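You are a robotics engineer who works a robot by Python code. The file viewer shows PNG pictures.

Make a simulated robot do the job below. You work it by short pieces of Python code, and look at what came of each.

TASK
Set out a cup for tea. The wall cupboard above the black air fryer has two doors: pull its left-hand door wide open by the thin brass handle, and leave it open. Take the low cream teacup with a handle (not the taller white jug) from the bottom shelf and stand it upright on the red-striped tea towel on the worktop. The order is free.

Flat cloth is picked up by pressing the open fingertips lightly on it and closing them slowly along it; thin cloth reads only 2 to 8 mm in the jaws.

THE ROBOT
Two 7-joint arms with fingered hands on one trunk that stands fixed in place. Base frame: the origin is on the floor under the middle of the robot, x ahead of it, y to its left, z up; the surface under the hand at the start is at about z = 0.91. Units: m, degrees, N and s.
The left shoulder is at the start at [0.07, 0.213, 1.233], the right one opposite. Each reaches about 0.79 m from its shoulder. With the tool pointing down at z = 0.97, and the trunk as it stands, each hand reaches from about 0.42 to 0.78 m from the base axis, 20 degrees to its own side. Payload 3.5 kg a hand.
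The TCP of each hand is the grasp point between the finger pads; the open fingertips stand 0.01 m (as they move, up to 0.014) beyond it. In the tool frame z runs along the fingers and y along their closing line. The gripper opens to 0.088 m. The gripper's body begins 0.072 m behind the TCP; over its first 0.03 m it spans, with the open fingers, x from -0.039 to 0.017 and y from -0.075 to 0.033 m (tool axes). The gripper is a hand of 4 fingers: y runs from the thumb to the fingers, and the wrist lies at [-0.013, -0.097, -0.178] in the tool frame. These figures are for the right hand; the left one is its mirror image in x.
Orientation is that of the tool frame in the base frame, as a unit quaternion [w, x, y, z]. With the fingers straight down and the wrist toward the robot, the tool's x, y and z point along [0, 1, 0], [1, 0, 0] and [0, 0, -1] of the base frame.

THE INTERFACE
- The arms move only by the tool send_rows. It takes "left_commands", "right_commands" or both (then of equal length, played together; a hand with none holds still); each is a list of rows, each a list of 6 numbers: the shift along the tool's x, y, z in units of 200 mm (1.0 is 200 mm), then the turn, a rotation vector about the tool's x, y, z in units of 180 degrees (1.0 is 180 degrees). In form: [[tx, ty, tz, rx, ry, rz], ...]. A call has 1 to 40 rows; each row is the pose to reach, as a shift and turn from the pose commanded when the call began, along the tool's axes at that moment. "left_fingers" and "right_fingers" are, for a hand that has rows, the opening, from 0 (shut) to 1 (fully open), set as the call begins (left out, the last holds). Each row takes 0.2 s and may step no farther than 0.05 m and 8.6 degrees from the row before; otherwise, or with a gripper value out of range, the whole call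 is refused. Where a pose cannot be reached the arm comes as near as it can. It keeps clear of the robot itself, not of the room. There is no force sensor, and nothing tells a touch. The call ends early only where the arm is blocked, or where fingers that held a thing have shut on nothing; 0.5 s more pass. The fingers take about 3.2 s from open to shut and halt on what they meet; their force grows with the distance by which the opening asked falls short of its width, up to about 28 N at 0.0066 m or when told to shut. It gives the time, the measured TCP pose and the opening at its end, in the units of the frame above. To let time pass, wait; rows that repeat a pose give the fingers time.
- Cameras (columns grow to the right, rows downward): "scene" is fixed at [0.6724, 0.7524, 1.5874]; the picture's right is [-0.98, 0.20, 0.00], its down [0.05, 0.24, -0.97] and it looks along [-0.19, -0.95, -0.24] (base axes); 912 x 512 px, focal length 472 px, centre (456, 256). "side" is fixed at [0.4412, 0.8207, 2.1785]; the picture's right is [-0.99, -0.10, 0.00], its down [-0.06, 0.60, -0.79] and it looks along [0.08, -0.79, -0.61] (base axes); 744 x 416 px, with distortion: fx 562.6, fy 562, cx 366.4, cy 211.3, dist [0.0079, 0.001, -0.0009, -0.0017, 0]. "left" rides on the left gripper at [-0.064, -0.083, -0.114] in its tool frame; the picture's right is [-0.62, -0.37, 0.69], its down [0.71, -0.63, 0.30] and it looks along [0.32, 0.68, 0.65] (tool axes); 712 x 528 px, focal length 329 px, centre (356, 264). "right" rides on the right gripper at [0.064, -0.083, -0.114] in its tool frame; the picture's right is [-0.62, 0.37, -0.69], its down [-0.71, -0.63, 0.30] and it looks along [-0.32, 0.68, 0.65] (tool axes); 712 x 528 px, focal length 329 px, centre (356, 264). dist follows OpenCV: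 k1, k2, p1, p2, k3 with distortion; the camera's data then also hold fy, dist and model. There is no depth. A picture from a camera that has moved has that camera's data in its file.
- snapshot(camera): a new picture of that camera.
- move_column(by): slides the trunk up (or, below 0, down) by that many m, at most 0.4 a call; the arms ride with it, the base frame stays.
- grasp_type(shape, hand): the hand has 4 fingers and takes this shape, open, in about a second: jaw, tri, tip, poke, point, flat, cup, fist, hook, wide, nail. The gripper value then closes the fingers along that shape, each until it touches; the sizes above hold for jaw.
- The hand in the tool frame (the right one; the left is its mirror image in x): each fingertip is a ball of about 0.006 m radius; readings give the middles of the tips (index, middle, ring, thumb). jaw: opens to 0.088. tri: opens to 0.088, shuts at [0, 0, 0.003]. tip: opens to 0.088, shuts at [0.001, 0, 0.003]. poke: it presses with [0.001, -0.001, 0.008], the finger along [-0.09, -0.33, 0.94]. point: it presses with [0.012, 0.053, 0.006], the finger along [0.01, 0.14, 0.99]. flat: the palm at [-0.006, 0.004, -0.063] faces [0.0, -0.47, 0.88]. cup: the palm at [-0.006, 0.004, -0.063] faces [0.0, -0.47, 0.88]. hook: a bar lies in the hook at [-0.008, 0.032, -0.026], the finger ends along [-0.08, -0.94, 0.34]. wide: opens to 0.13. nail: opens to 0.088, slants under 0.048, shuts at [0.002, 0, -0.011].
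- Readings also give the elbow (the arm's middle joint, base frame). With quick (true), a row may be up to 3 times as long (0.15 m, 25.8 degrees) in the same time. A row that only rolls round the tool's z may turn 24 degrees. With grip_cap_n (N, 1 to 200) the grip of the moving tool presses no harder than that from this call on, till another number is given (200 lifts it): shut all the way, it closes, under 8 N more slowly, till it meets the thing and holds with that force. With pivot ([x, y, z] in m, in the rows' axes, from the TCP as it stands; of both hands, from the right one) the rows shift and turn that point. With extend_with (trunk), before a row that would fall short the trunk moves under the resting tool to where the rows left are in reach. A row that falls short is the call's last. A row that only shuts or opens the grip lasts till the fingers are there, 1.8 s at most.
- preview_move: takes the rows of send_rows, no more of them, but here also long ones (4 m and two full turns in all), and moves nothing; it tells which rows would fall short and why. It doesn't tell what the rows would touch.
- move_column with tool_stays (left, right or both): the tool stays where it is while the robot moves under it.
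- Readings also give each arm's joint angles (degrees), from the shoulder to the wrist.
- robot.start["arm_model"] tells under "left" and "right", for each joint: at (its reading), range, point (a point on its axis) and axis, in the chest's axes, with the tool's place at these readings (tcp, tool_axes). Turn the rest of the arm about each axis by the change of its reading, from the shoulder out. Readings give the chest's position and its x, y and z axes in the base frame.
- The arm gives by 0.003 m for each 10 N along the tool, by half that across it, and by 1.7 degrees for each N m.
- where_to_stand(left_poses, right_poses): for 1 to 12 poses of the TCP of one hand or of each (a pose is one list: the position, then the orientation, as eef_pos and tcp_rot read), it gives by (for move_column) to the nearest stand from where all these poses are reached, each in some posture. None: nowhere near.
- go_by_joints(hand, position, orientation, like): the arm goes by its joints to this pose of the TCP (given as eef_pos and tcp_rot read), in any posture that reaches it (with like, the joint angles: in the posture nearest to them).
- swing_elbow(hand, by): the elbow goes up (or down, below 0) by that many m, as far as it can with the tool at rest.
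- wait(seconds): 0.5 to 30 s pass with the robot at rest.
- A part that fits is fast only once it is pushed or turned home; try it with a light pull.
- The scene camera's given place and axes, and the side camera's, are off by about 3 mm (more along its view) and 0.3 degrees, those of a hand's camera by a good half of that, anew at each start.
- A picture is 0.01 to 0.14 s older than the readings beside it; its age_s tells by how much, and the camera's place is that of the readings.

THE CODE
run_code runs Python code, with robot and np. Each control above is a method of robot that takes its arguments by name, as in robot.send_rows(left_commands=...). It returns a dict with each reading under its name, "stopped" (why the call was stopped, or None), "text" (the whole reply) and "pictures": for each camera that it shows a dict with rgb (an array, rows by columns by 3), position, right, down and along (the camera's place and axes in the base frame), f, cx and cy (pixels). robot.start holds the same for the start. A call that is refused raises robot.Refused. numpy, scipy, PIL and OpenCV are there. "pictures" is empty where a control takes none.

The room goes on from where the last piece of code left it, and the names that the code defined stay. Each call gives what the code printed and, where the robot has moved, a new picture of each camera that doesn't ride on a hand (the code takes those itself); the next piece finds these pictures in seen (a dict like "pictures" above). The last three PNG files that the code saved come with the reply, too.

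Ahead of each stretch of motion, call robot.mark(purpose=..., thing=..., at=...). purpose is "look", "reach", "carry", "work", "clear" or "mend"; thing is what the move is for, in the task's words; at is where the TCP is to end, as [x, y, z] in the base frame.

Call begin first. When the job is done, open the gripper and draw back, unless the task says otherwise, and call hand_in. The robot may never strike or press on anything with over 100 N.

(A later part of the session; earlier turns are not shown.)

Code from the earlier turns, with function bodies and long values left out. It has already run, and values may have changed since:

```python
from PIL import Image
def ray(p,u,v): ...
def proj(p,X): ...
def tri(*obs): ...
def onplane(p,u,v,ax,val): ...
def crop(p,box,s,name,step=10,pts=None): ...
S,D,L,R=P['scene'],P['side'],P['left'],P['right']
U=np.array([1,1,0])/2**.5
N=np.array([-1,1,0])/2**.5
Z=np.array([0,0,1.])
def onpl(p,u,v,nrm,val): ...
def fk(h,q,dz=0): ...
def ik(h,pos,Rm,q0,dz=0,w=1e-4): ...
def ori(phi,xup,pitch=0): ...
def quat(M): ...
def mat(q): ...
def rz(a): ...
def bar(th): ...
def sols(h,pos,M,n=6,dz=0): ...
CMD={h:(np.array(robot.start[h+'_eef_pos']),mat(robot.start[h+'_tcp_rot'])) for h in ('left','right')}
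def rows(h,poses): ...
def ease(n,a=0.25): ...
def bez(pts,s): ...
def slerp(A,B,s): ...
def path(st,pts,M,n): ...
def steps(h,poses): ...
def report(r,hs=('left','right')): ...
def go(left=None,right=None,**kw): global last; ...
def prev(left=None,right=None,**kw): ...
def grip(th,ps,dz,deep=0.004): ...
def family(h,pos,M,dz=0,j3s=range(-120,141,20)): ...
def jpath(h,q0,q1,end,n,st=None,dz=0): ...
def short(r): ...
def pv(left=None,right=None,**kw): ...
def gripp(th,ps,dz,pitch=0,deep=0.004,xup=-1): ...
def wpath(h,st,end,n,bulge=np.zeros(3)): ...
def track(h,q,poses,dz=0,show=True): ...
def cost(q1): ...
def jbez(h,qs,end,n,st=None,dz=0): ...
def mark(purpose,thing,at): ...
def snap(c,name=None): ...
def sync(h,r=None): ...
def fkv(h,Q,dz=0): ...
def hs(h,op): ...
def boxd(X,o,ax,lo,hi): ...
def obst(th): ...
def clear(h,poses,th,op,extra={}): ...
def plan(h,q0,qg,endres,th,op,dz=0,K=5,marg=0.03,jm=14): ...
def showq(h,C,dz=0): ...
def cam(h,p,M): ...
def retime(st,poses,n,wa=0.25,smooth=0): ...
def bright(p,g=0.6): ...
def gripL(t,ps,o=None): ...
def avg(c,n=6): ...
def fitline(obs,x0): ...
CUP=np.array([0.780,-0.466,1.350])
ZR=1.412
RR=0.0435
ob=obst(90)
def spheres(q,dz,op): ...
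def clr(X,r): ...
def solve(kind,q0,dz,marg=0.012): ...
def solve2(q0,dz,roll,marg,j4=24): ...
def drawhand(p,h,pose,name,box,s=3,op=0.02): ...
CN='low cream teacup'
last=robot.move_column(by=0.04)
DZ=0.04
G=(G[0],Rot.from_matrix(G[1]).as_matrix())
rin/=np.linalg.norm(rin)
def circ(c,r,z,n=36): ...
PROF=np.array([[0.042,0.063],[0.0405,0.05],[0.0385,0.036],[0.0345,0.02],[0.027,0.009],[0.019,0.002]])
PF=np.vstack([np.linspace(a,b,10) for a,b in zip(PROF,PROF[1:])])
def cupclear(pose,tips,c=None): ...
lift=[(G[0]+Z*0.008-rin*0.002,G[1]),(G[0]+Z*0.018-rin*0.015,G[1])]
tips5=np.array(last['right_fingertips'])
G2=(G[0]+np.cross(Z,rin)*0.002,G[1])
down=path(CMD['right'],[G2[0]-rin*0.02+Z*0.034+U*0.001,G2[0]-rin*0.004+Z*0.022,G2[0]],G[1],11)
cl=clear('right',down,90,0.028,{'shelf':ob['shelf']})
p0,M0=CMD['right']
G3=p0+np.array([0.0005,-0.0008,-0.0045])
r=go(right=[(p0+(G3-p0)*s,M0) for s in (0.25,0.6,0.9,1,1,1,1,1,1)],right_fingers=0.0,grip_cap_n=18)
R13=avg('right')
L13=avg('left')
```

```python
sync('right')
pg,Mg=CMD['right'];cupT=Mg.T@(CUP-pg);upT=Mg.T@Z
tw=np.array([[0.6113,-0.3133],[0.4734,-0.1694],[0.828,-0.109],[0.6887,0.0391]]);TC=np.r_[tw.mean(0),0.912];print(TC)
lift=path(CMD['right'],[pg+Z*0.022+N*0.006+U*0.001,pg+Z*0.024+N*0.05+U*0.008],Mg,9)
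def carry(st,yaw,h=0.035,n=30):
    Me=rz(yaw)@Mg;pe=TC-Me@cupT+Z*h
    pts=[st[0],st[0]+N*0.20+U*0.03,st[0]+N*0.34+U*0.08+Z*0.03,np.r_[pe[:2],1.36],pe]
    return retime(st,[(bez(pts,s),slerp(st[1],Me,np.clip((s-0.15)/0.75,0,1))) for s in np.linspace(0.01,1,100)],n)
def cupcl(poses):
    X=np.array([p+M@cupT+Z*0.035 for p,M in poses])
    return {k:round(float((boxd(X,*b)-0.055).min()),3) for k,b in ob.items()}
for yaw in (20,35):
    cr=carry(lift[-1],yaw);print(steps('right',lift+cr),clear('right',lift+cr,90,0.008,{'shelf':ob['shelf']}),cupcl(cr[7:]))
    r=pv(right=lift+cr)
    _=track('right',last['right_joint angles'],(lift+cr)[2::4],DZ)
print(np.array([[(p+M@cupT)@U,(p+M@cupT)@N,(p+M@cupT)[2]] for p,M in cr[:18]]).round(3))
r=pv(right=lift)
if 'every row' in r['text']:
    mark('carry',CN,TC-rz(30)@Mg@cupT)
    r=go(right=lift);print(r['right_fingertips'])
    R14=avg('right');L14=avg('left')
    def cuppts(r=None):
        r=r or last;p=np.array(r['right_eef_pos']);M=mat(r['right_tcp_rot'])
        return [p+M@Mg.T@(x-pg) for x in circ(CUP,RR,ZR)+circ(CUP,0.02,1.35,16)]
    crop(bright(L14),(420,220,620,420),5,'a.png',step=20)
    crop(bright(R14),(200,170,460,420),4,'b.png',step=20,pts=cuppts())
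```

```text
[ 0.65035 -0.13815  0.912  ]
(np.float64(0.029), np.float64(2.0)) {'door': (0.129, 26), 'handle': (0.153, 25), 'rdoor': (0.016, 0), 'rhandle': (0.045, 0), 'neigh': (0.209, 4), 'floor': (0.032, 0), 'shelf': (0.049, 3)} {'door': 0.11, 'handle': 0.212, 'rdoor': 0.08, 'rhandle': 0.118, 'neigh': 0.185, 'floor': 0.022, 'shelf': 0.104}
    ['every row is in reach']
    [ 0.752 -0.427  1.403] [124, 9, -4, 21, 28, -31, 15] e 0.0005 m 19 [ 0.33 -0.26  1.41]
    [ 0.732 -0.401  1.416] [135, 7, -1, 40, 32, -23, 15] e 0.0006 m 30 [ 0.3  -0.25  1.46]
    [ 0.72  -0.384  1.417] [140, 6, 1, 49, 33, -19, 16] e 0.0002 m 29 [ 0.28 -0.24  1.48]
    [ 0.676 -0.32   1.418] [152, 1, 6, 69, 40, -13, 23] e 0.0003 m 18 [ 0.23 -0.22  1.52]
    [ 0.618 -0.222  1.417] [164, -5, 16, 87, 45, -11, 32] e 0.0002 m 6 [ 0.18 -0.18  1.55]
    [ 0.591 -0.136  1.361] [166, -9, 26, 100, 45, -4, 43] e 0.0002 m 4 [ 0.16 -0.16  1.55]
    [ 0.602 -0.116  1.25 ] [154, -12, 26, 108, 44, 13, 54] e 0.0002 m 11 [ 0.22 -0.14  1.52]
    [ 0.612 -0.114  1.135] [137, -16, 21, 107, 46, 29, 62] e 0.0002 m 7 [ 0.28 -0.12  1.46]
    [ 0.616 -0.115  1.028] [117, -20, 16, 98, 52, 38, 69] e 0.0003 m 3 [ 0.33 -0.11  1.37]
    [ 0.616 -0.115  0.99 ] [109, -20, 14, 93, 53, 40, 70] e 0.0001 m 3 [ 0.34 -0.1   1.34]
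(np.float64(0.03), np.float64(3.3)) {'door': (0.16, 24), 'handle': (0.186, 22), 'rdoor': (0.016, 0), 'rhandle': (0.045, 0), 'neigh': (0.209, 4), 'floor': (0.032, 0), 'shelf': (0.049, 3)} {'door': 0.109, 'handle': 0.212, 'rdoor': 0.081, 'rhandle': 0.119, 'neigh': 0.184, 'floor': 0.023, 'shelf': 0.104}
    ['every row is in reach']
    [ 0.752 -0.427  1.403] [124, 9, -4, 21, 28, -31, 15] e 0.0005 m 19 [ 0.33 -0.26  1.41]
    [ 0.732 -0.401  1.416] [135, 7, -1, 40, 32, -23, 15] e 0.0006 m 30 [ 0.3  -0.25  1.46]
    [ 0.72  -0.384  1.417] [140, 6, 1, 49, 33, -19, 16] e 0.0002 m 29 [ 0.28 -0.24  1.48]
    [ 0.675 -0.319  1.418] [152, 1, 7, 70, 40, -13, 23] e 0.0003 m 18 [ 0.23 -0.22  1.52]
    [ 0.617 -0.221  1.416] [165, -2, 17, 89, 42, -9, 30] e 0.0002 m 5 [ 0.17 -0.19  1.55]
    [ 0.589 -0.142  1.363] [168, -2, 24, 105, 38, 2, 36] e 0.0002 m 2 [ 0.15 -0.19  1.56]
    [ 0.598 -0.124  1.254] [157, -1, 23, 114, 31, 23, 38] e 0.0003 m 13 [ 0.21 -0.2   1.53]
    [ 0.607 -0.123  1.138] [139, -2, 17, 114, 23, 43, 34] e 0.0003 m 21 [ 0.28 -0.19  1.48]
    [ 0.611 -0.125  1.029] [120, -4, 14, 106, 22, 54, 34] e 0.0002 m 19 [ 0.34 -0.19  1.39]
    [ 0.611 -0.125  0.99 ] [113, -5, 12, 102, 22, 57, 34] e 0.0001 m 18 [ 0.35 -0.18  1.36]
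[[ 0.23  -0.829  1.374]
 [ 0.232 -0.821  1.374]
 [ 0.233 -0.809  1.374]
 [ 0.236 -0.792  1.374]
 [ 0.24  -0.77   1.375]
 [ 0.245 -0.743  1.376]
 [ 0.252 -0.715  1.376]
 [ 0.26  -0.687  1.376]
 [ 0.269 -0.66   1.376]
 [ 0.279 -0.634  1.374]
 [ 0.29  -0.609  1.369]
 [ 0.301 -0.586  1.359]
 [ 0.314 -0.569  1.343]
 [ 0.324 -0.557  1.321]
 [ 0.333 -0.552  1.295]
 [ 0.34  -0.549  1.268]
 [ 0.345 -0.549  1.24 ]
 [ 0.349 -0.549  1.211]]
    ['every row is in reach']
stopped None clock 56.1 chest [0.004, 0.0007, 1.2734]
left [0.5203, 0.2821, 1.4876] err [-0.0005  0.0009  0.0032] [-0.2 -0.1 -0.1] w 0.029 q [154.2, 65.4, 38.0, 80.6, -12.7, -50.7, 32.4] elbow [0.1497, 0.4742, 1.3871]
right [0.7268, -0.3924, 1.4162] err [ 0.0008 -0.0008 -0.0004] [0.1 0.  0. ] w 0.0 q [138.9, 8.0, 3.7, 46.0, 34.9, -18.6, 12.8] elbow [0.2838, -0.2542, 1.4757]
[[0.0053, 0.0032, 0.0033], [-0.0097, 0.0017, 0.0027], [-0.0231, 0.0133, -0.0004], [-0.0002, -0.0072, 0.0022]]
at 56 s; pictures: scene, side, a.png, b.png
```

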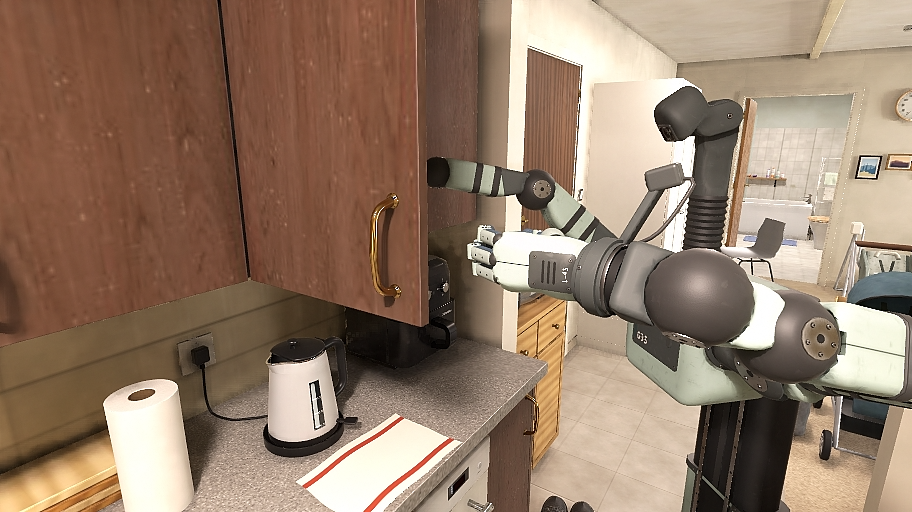

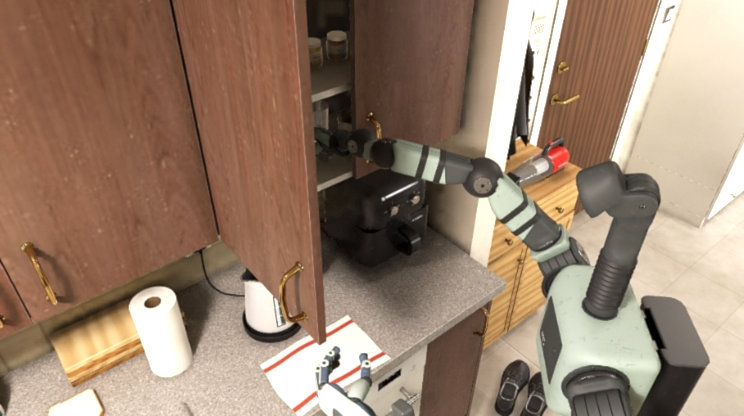

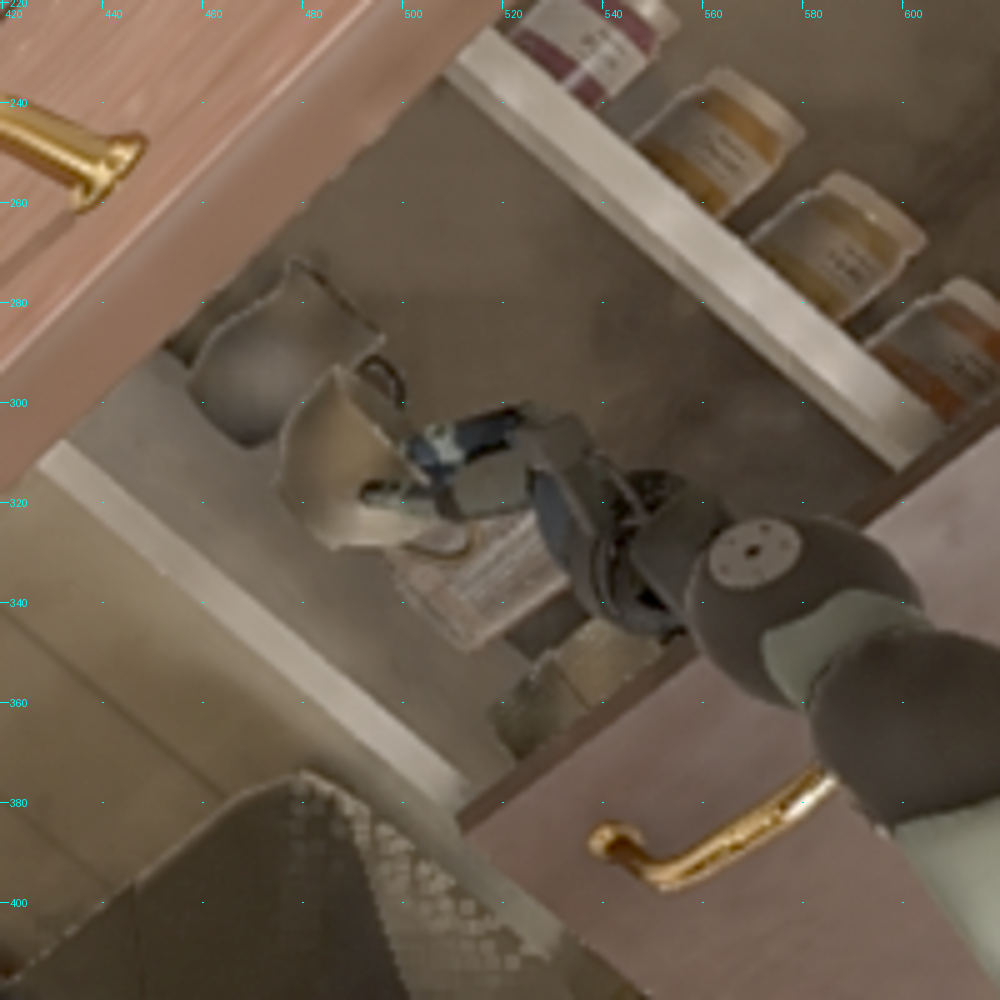

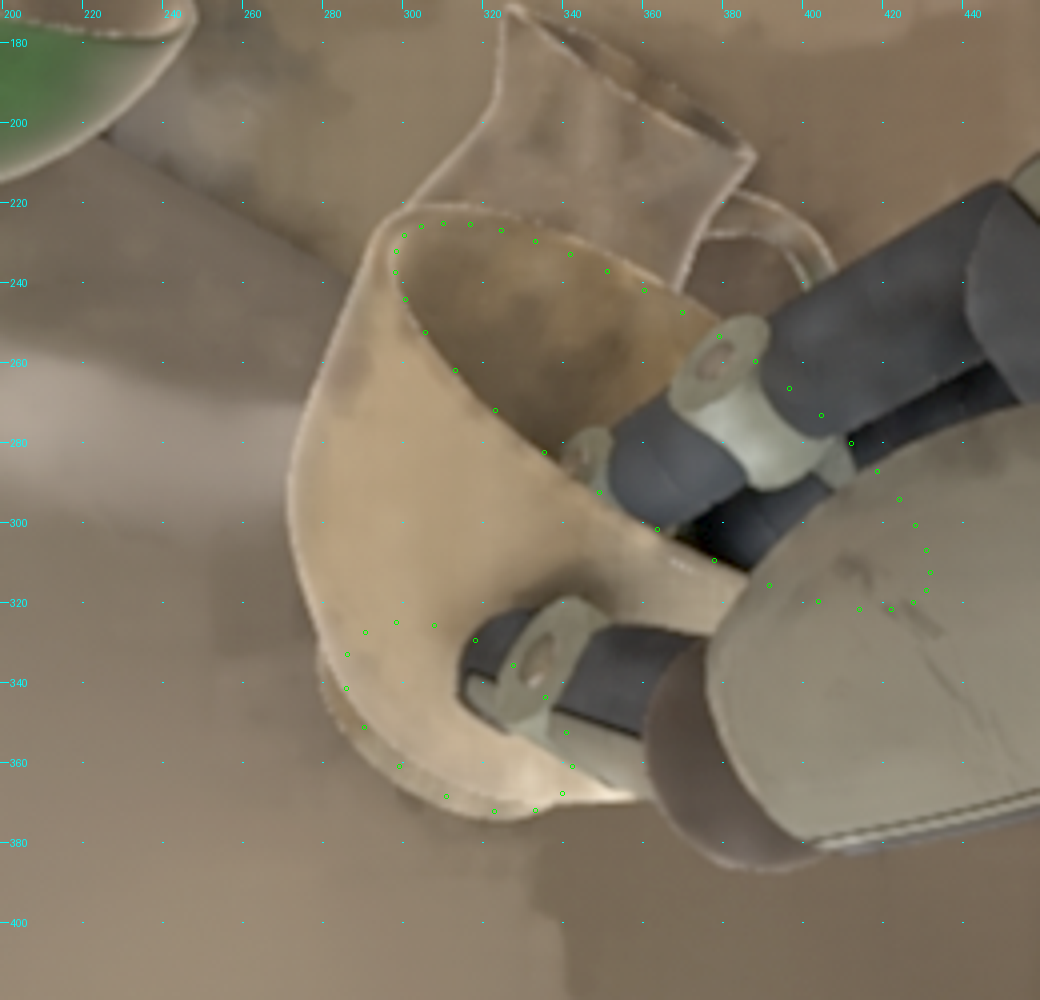

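```python
cr=carry(CMD['right'],30,h=0.025,n=32)
print(steps('right',cr),clear('right',cr,90,0.008,{'shelf':ob['shelf']}))
r=pv(right=cr)
if 'every row' in r['text']:
    mark('carry',CN,cr[-1][0]-Z*0.025)
    r=go(right=cr);print(r['right_fingertips'])
    R15=avg('right');S15=avg('scene');D15=avg('side')
    crop(S15,(320,370,460,490),8,'a.png',pts=cuppts())
    crop(R15,(200,170,460,420),4,'b.png',step=20,pts=cuppts())
    crop(D15,(270,290,400,400),8,'c.png',pts=cuppts())
```

```text
(np.float64(0.028), np.float64(2.7)) {'door': (0.154, 16), 'handle': (0.176, 16), 'rdoor': (0.036, 0), 'rhandle': (0.065, 0), 'neigh': (0.211, 0), 'floor': (0.054, 0), 'shelf': (0.056, 0)}
    ['every row is in reach']
stopped None clock 63.4 chest [0.0037, 0.0013, 1.2727]
left [0.5204, 0.2825, 1.4876] err [-0.0004  0.0013  0.0032] [-0.2 -0.1 -0.1] w 0.029 q [154.2, 65.4, 38.0, 80.7, -12.7, -50.6, 32.4] elbow [0.1497, 0.4742, 1.3871]
right [0.6129, -0.1238, 0.9795] err [ 0.0003 -0.0024 -0.0001] [-0.2  0.1  0.1] w 0.0 q [109.2, -3.3, 19.9, 99.5, 37.4, 57.3, 42.4] elbow [0.3568, -0.1863, 1.3468]
[[0.0056, 0.002, 0.0026], [-0.0097, 0.0017, 0.0027], [-0.0235, 0.0126, -0.0012], [-0.0012, -0.0079, 0.002]]
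at 63 s; pictures: scene, side, a.png, b.png, c.png
```

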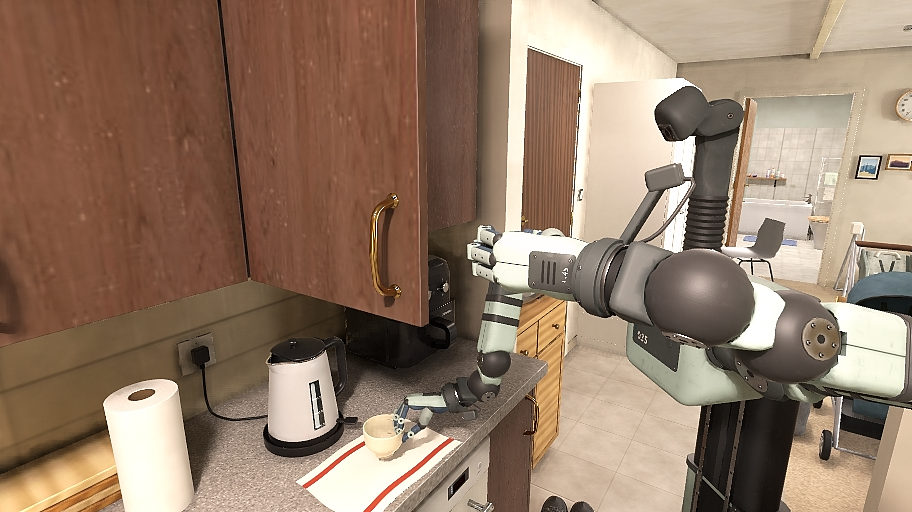

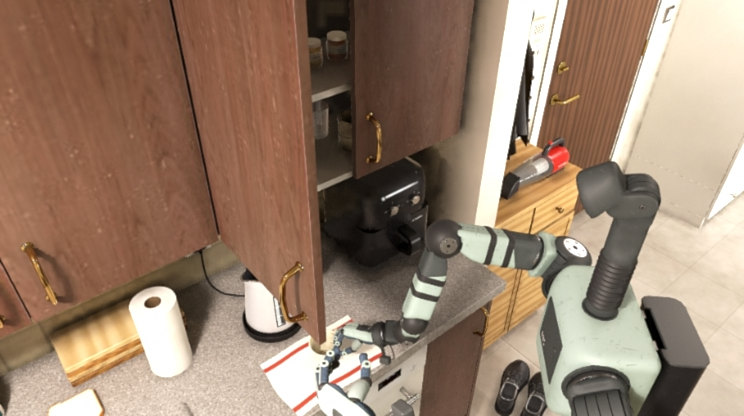

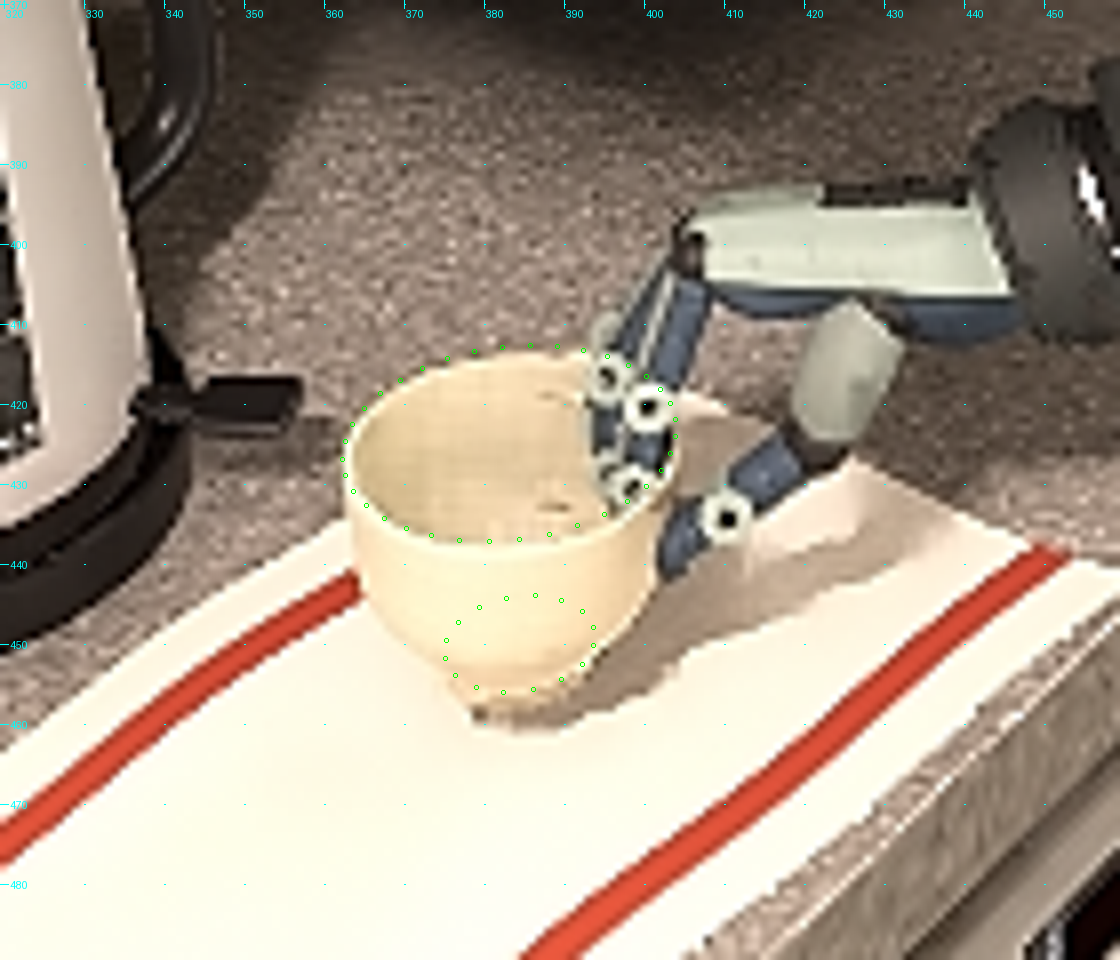

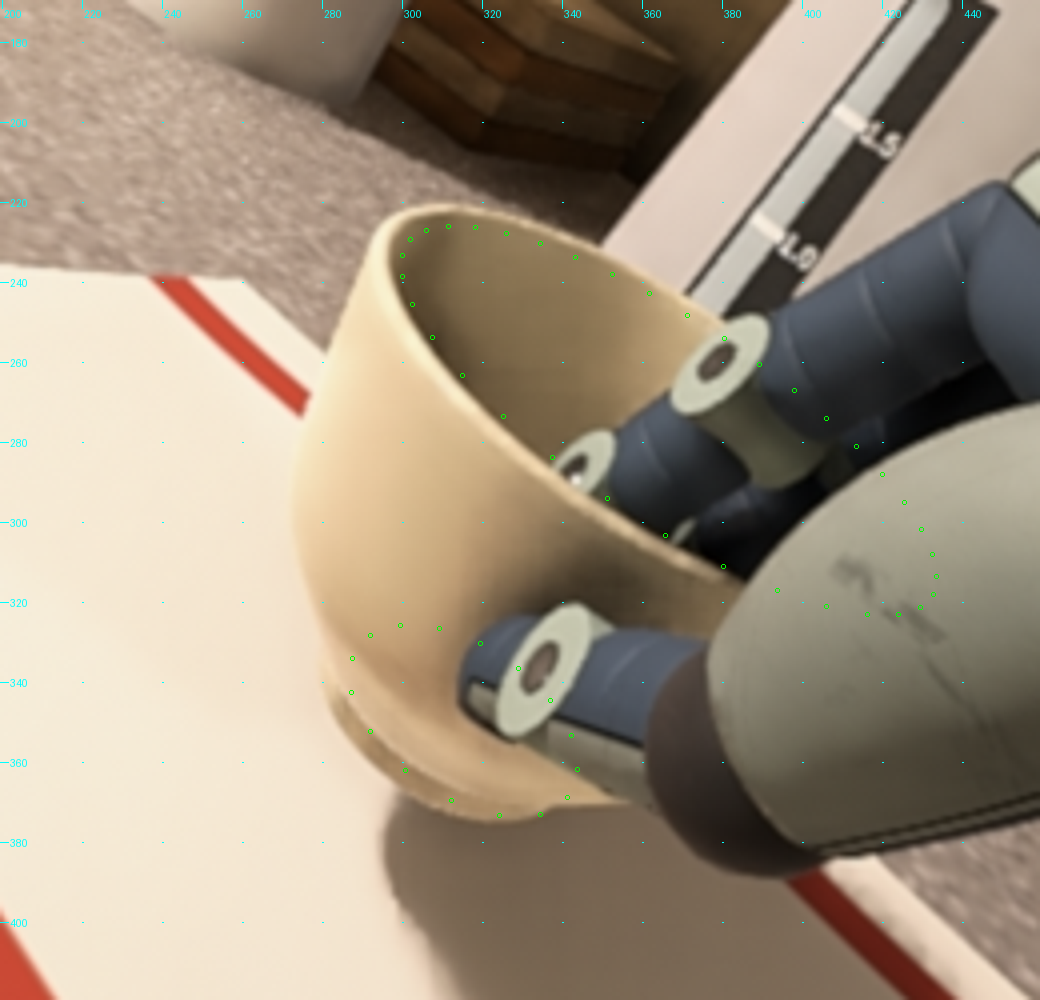

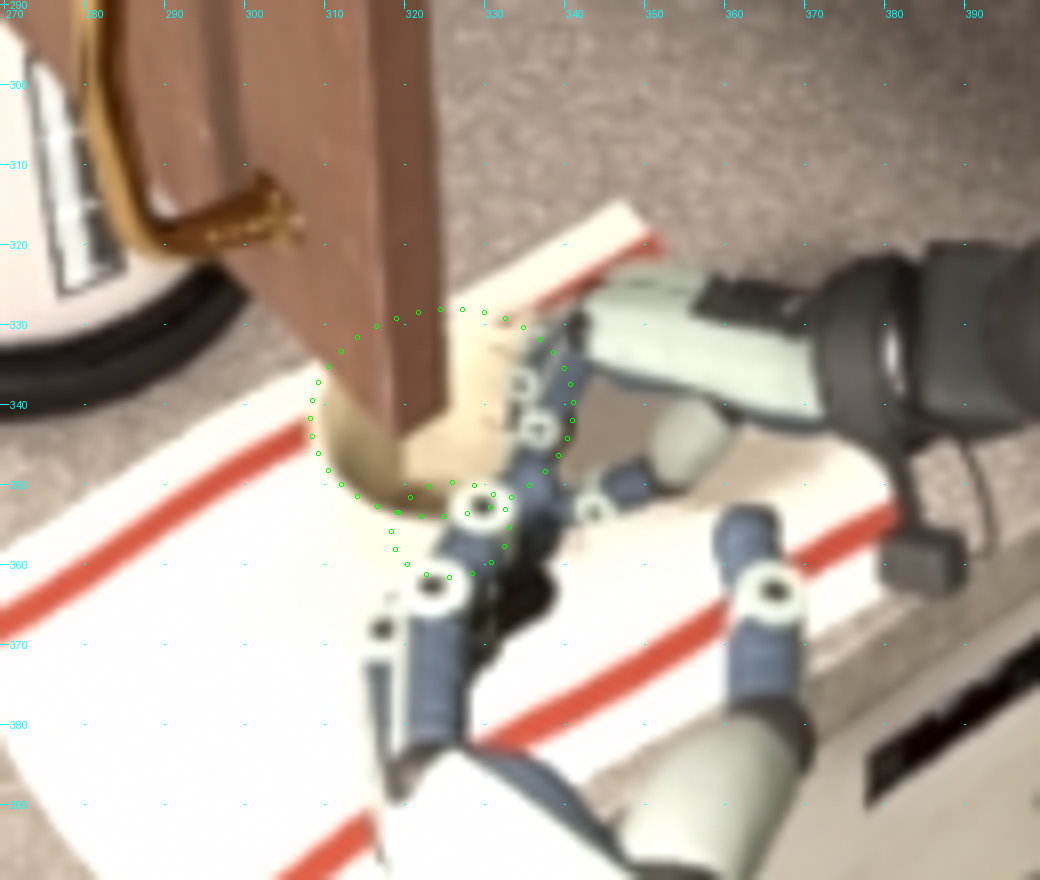

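```python
print(tri((S,296,482),(D,261,365),(R,157,157),(L,506,211),(R15,260,239)),tri((R,157,157),(L,506,211),(R15,260,239)))
Image.fromarray(R15['rgb']).save('right.png')
# near stripe: fit from start pictures at several heights, compare in R15
for z in (0.904,0.908,0.912,0.916):
    a=[onplane(R15,u,v,2,z) for u,v in [(405,392),(435,415)]]
    b=[onplane(R,u,v,2,z) for u,v in [(46,222),(43,250)]]
    c=[onplane(L,u,v,2,z) for u,v in [(620,280),(650,280)]]
    s_=[onplane(S15,u,v,2,z) for u,v in [(420,463),(440,447)]]
    print(z,[[(round(float(x@U),3),round(float(x@N),3)) for x in k] for k in (a,b,c,s_)])
```

```text
(array([ 0.8278, -0.1087,  0.9129]), [0.0028, 0.0028, 0.0013, 0.0022, 0.0014]) (array([ 0.827 , -0.1086,  0.9139]), [0.0017, 0.0021, 0.0008])
0.904 [[(0.3, -0.65), (0.27, -0.656)], [(0.317, -0.483), (0.262, -0.482)], [(0.29, -0.479), (0.248, -0.478)], [(0.318, -0.497), (0.25, -0.492)]]
0.908 [[(0.3, -0.643), (0.271, -0.649)], [(0.315, -0.483), (0.261, -0.482)], [(0.29, -0.478), (0.247, -0.477)], [(0.323, -0.494), (0.255, -0.489)]]
0.912 [[(0.3, -0.636), (0.272, -0.642)], [(0.313, -0.483), (0.259, -0.482)], [(0.289, -0.477), (0.247, -0.476)], [(0.327, -0.49), (0.259, -0.486)]]
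0.916 [[(0.301, -0.629), (0.273, -0.635)], [(0.311, -0.483), (0.258, -0.482)], [(0.289, -0.476), (0.247, -0.475)], [(0.331, -0.487), (0.264, -0.483)]]
at 63 s; pictures: right.png
```

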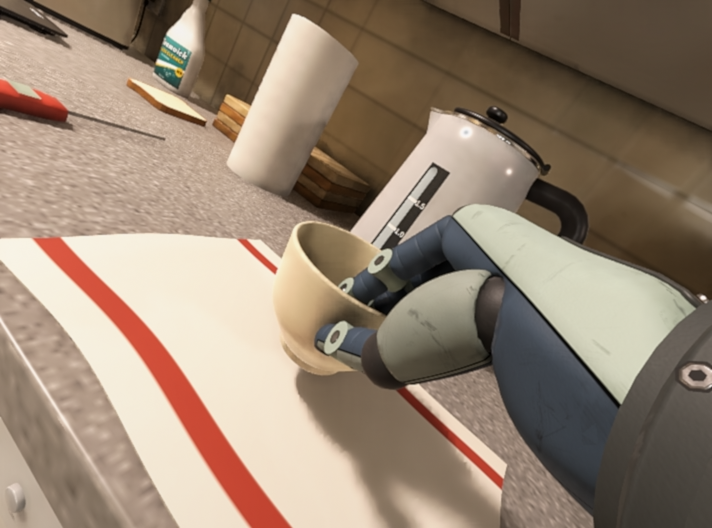

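```python
p0,M0=CMD['right']
mark('carry',CN,p0-Z*0.0245)
r=go(right=[(p0-Z*0.0245*s,M0) for s in (0.1,0.33,0.58,0.78,0.9,0.97,1)]);print(r['right_fingertips'])
R16=avg('right');S16=avg('scene')
crop(S16,(320,370,460,490),8,'a.png',pts=cuppts())
crop(R16,(200,170,460,420),4,'b.png',step=20,pts=cuppts())
```

```text
stopped None clock 65.7 chest [0.0033, 0.0014, 1.2727]
left [0.5201, 0.2825, 1.4876] err [-0.0007  0.0013  0.0032] [-0.2 -0.1 -0.1] w 0.029 q [154.2, 65.4, 38.0, 80.7, -12.7, -50.6, 32.4] elbow [0.1497, 0.4742, 1.3871]
right [0.6117, -0.124, 0.9562] err [-0.0009 -0.0026  0.0011] [-0.2  0.1  0.1] w 0.0 q [104.7, -4.0, 18.6, 95.8, 36.1, 58.5, 41.8] elbow [0.3632, -0.18, 1.3189]
[[0.0056, 0.002, 0.0026], [-0.0087, 0.0023, 0.0033], [-0.0227, 0.0095, -0.0015], [0.0002, -0.0079, 0.002]]
at 66 s; pictures: scene, side, a.png, b.png
```

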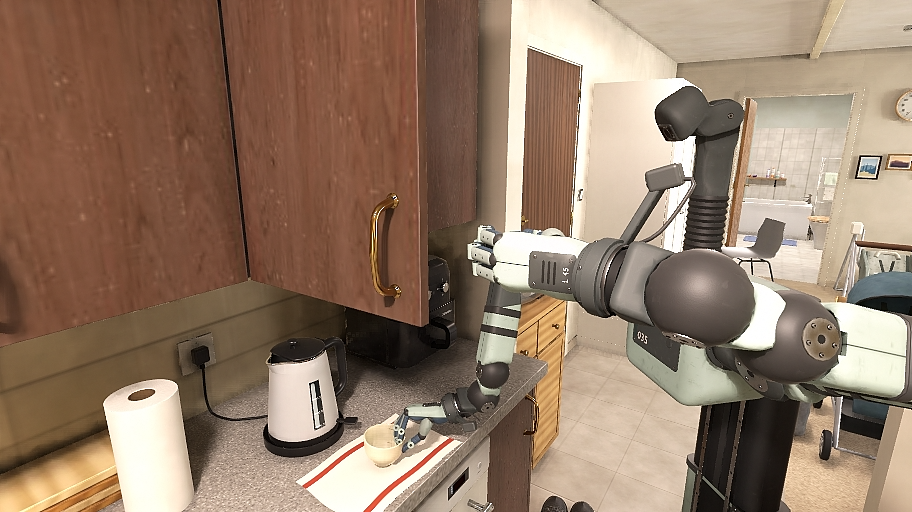

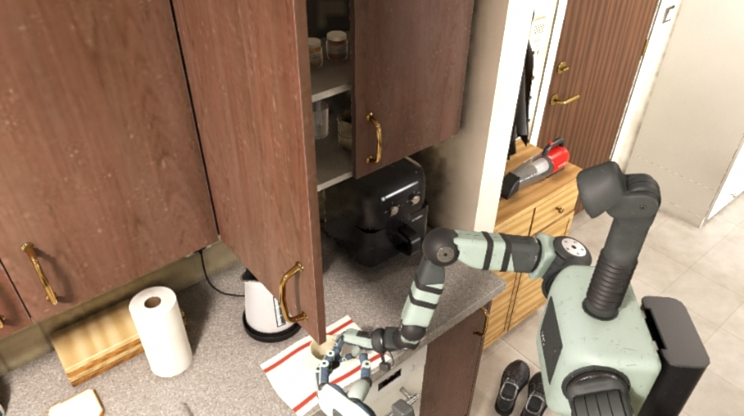

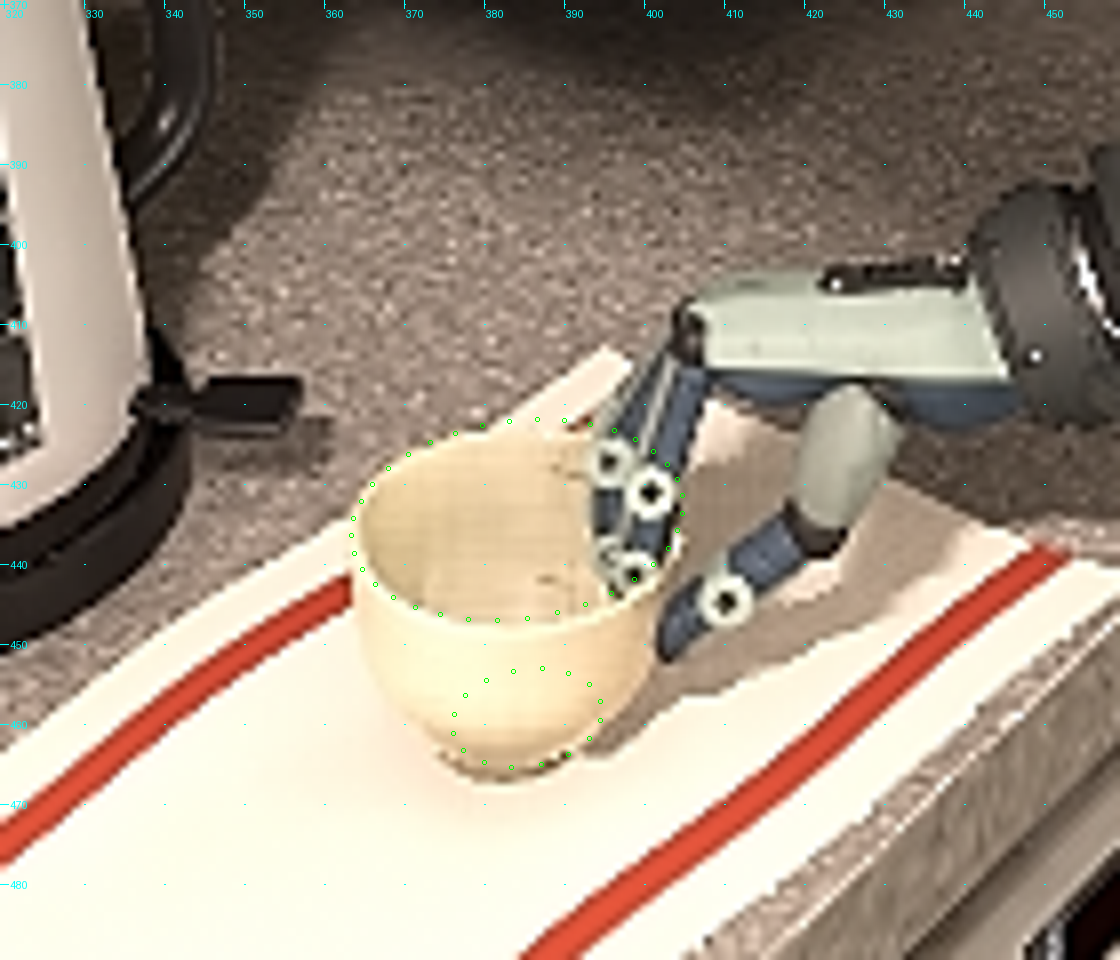

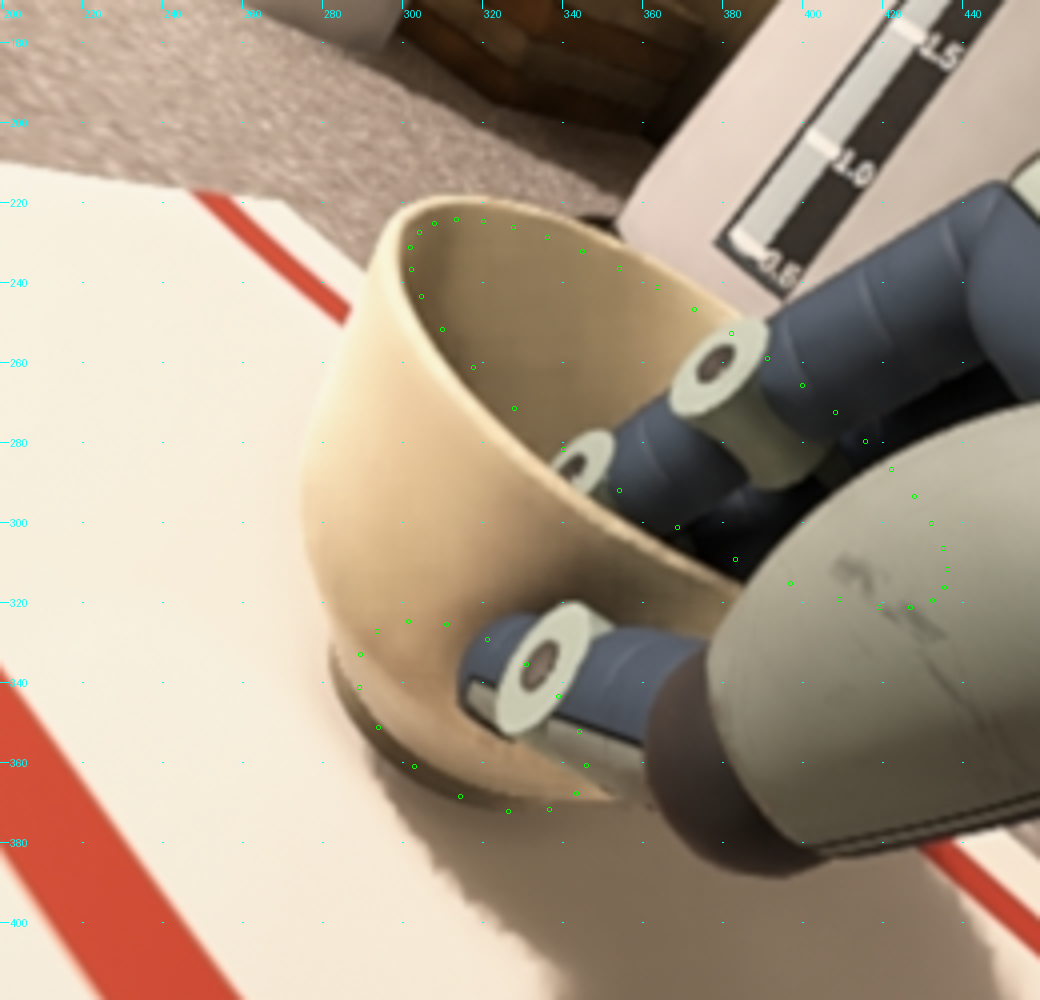

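```python
p0,M0=CMD['right'];r2=rz(30)@rin
endR=p0-r2*0.11+Z*0.13
up=path(CMD['right'],[p0+Z*0.05,p0+Z*0.085-r2*0.01,endR],M0,14)
print(np.min([cupclear(x,tips5,p0+M0@cupT) for x in up],0))
r=pv(right=up)
mark('clear',CN,endR)
if 'every row' in r['text']:
    r=go(right=[CMD['right']],right_fingers=0.5)
    if r['right_grip_width']>0.033:
        r=go(right=up)
R17=avg('right');S17=avg('scene');L17=avg('left')
Image.fromarray(R17['rgb']).save('right.png');Image.fromarray(L17['rgb']).save('left.png')
crop(S17,(290,370,470,512),6,'a.png')
```

```text
[0.0161 0.0178 0.0086 0.019 ]
    ['every row is in reach']
stopped None clock 67.8 chest [0.0034, 0.0014, 1.2727]
left [0.5202, 0.2825, 1.4876] err [-0.0006  0.0013  0.0032] [-0.2 -0.1 -0.1] w 0.029 q [154.2, 65.4, 38.0, 80.7, -12.7, -50.6, 32.4] elbow [0.1497, 0.4742, 1.3871]
right [0.6135, -0.1235, 0.9562] err [ 0.0009 -0.0021  0.0011] [-0.2  0.1  0.1] w 0.0445 q [104.6, -4.1, 18.6, 95.7, 36.1, 58.5, 41.8] elbow [0.3616, -0.1822, 1.3174]
stopped None clock 71.0 chest [0.0028, 0.0013, 1.2729]
left [0.5202, 0.2822, 1.4876] err [-0.0006  0.001   0.0032] [-0.2 -0.1 -0.1] w 0.029 q [154.0, 65.2, 38.1, 80.7, -12.8, -50.5, 32.4] elbow [0.1511, 0.4734, 1.3872]
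right [0.5115, -0.0805, 1.0854] err [ 0.0004 -0.0015  0.0003] [-0.1  0.   0.1] w 0.0445 q [128.6, -16.5, 34.4, 127.7, 75.0, 46.7, 86.6] elbow [0.3012, -0.1148, 1.427]
at 71 s; pictures: scene, side, right.png, left.png, a.png
```

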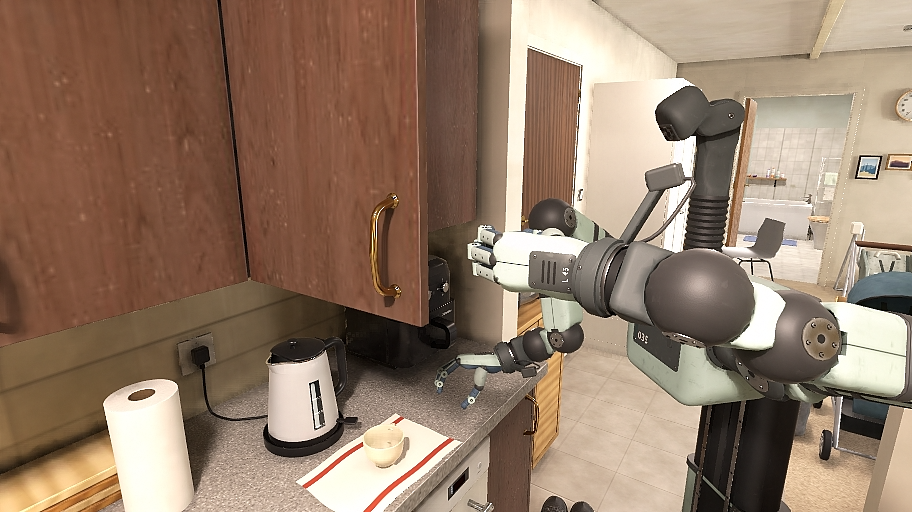

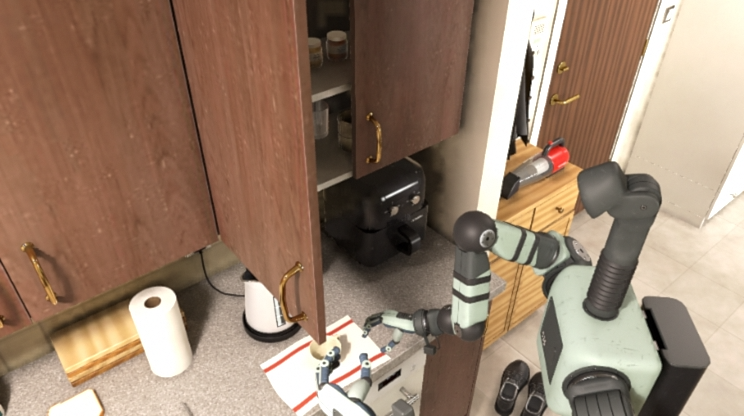

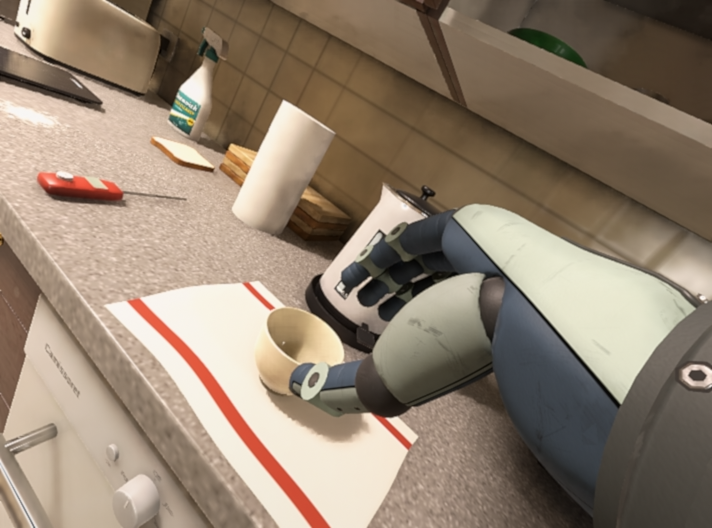

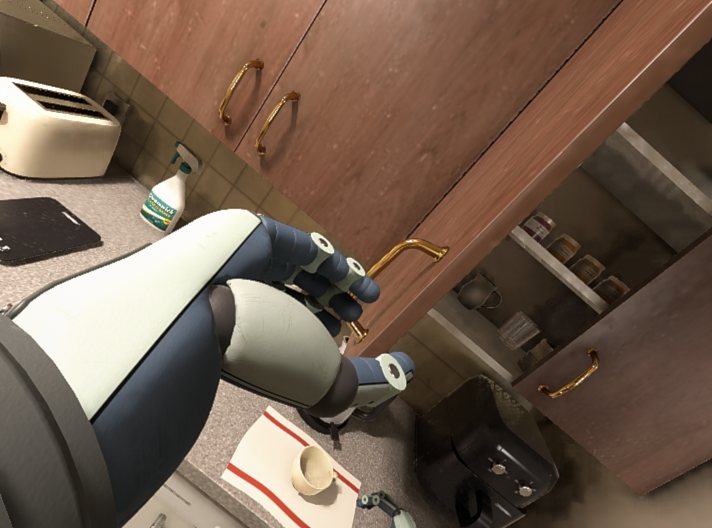

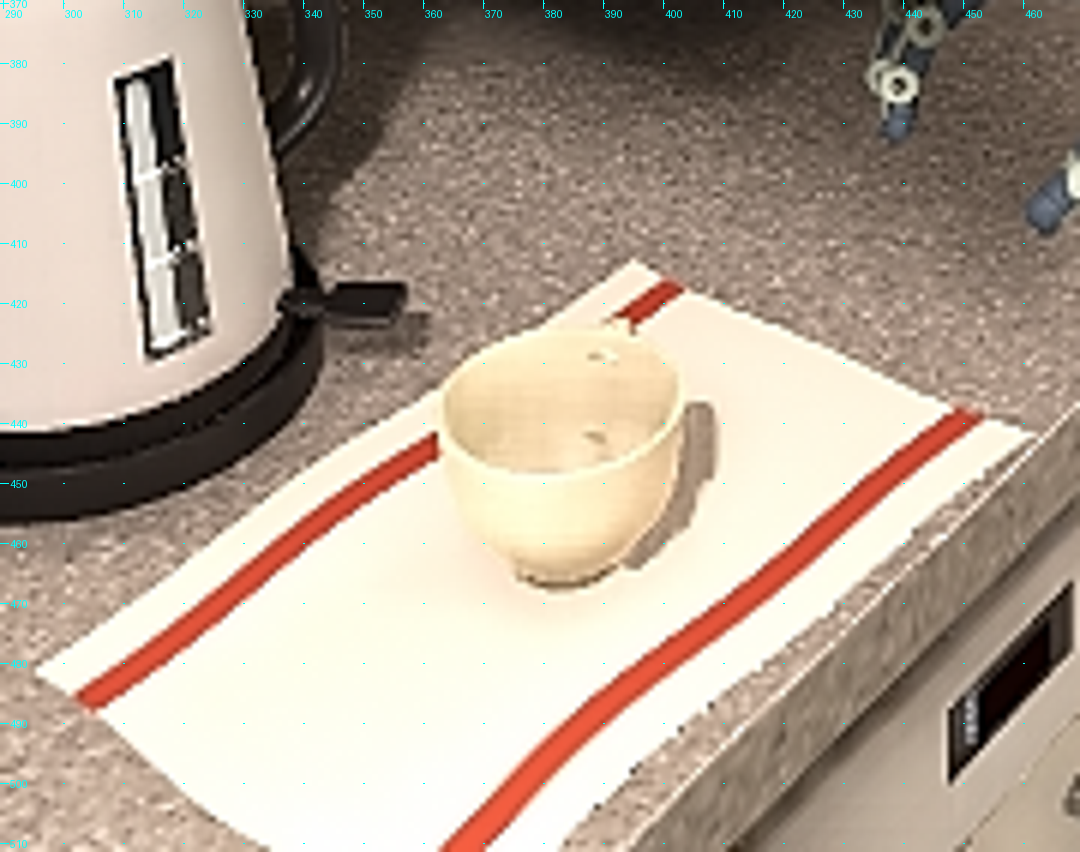

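Request:
hand_in()

```text
Handed in.
```

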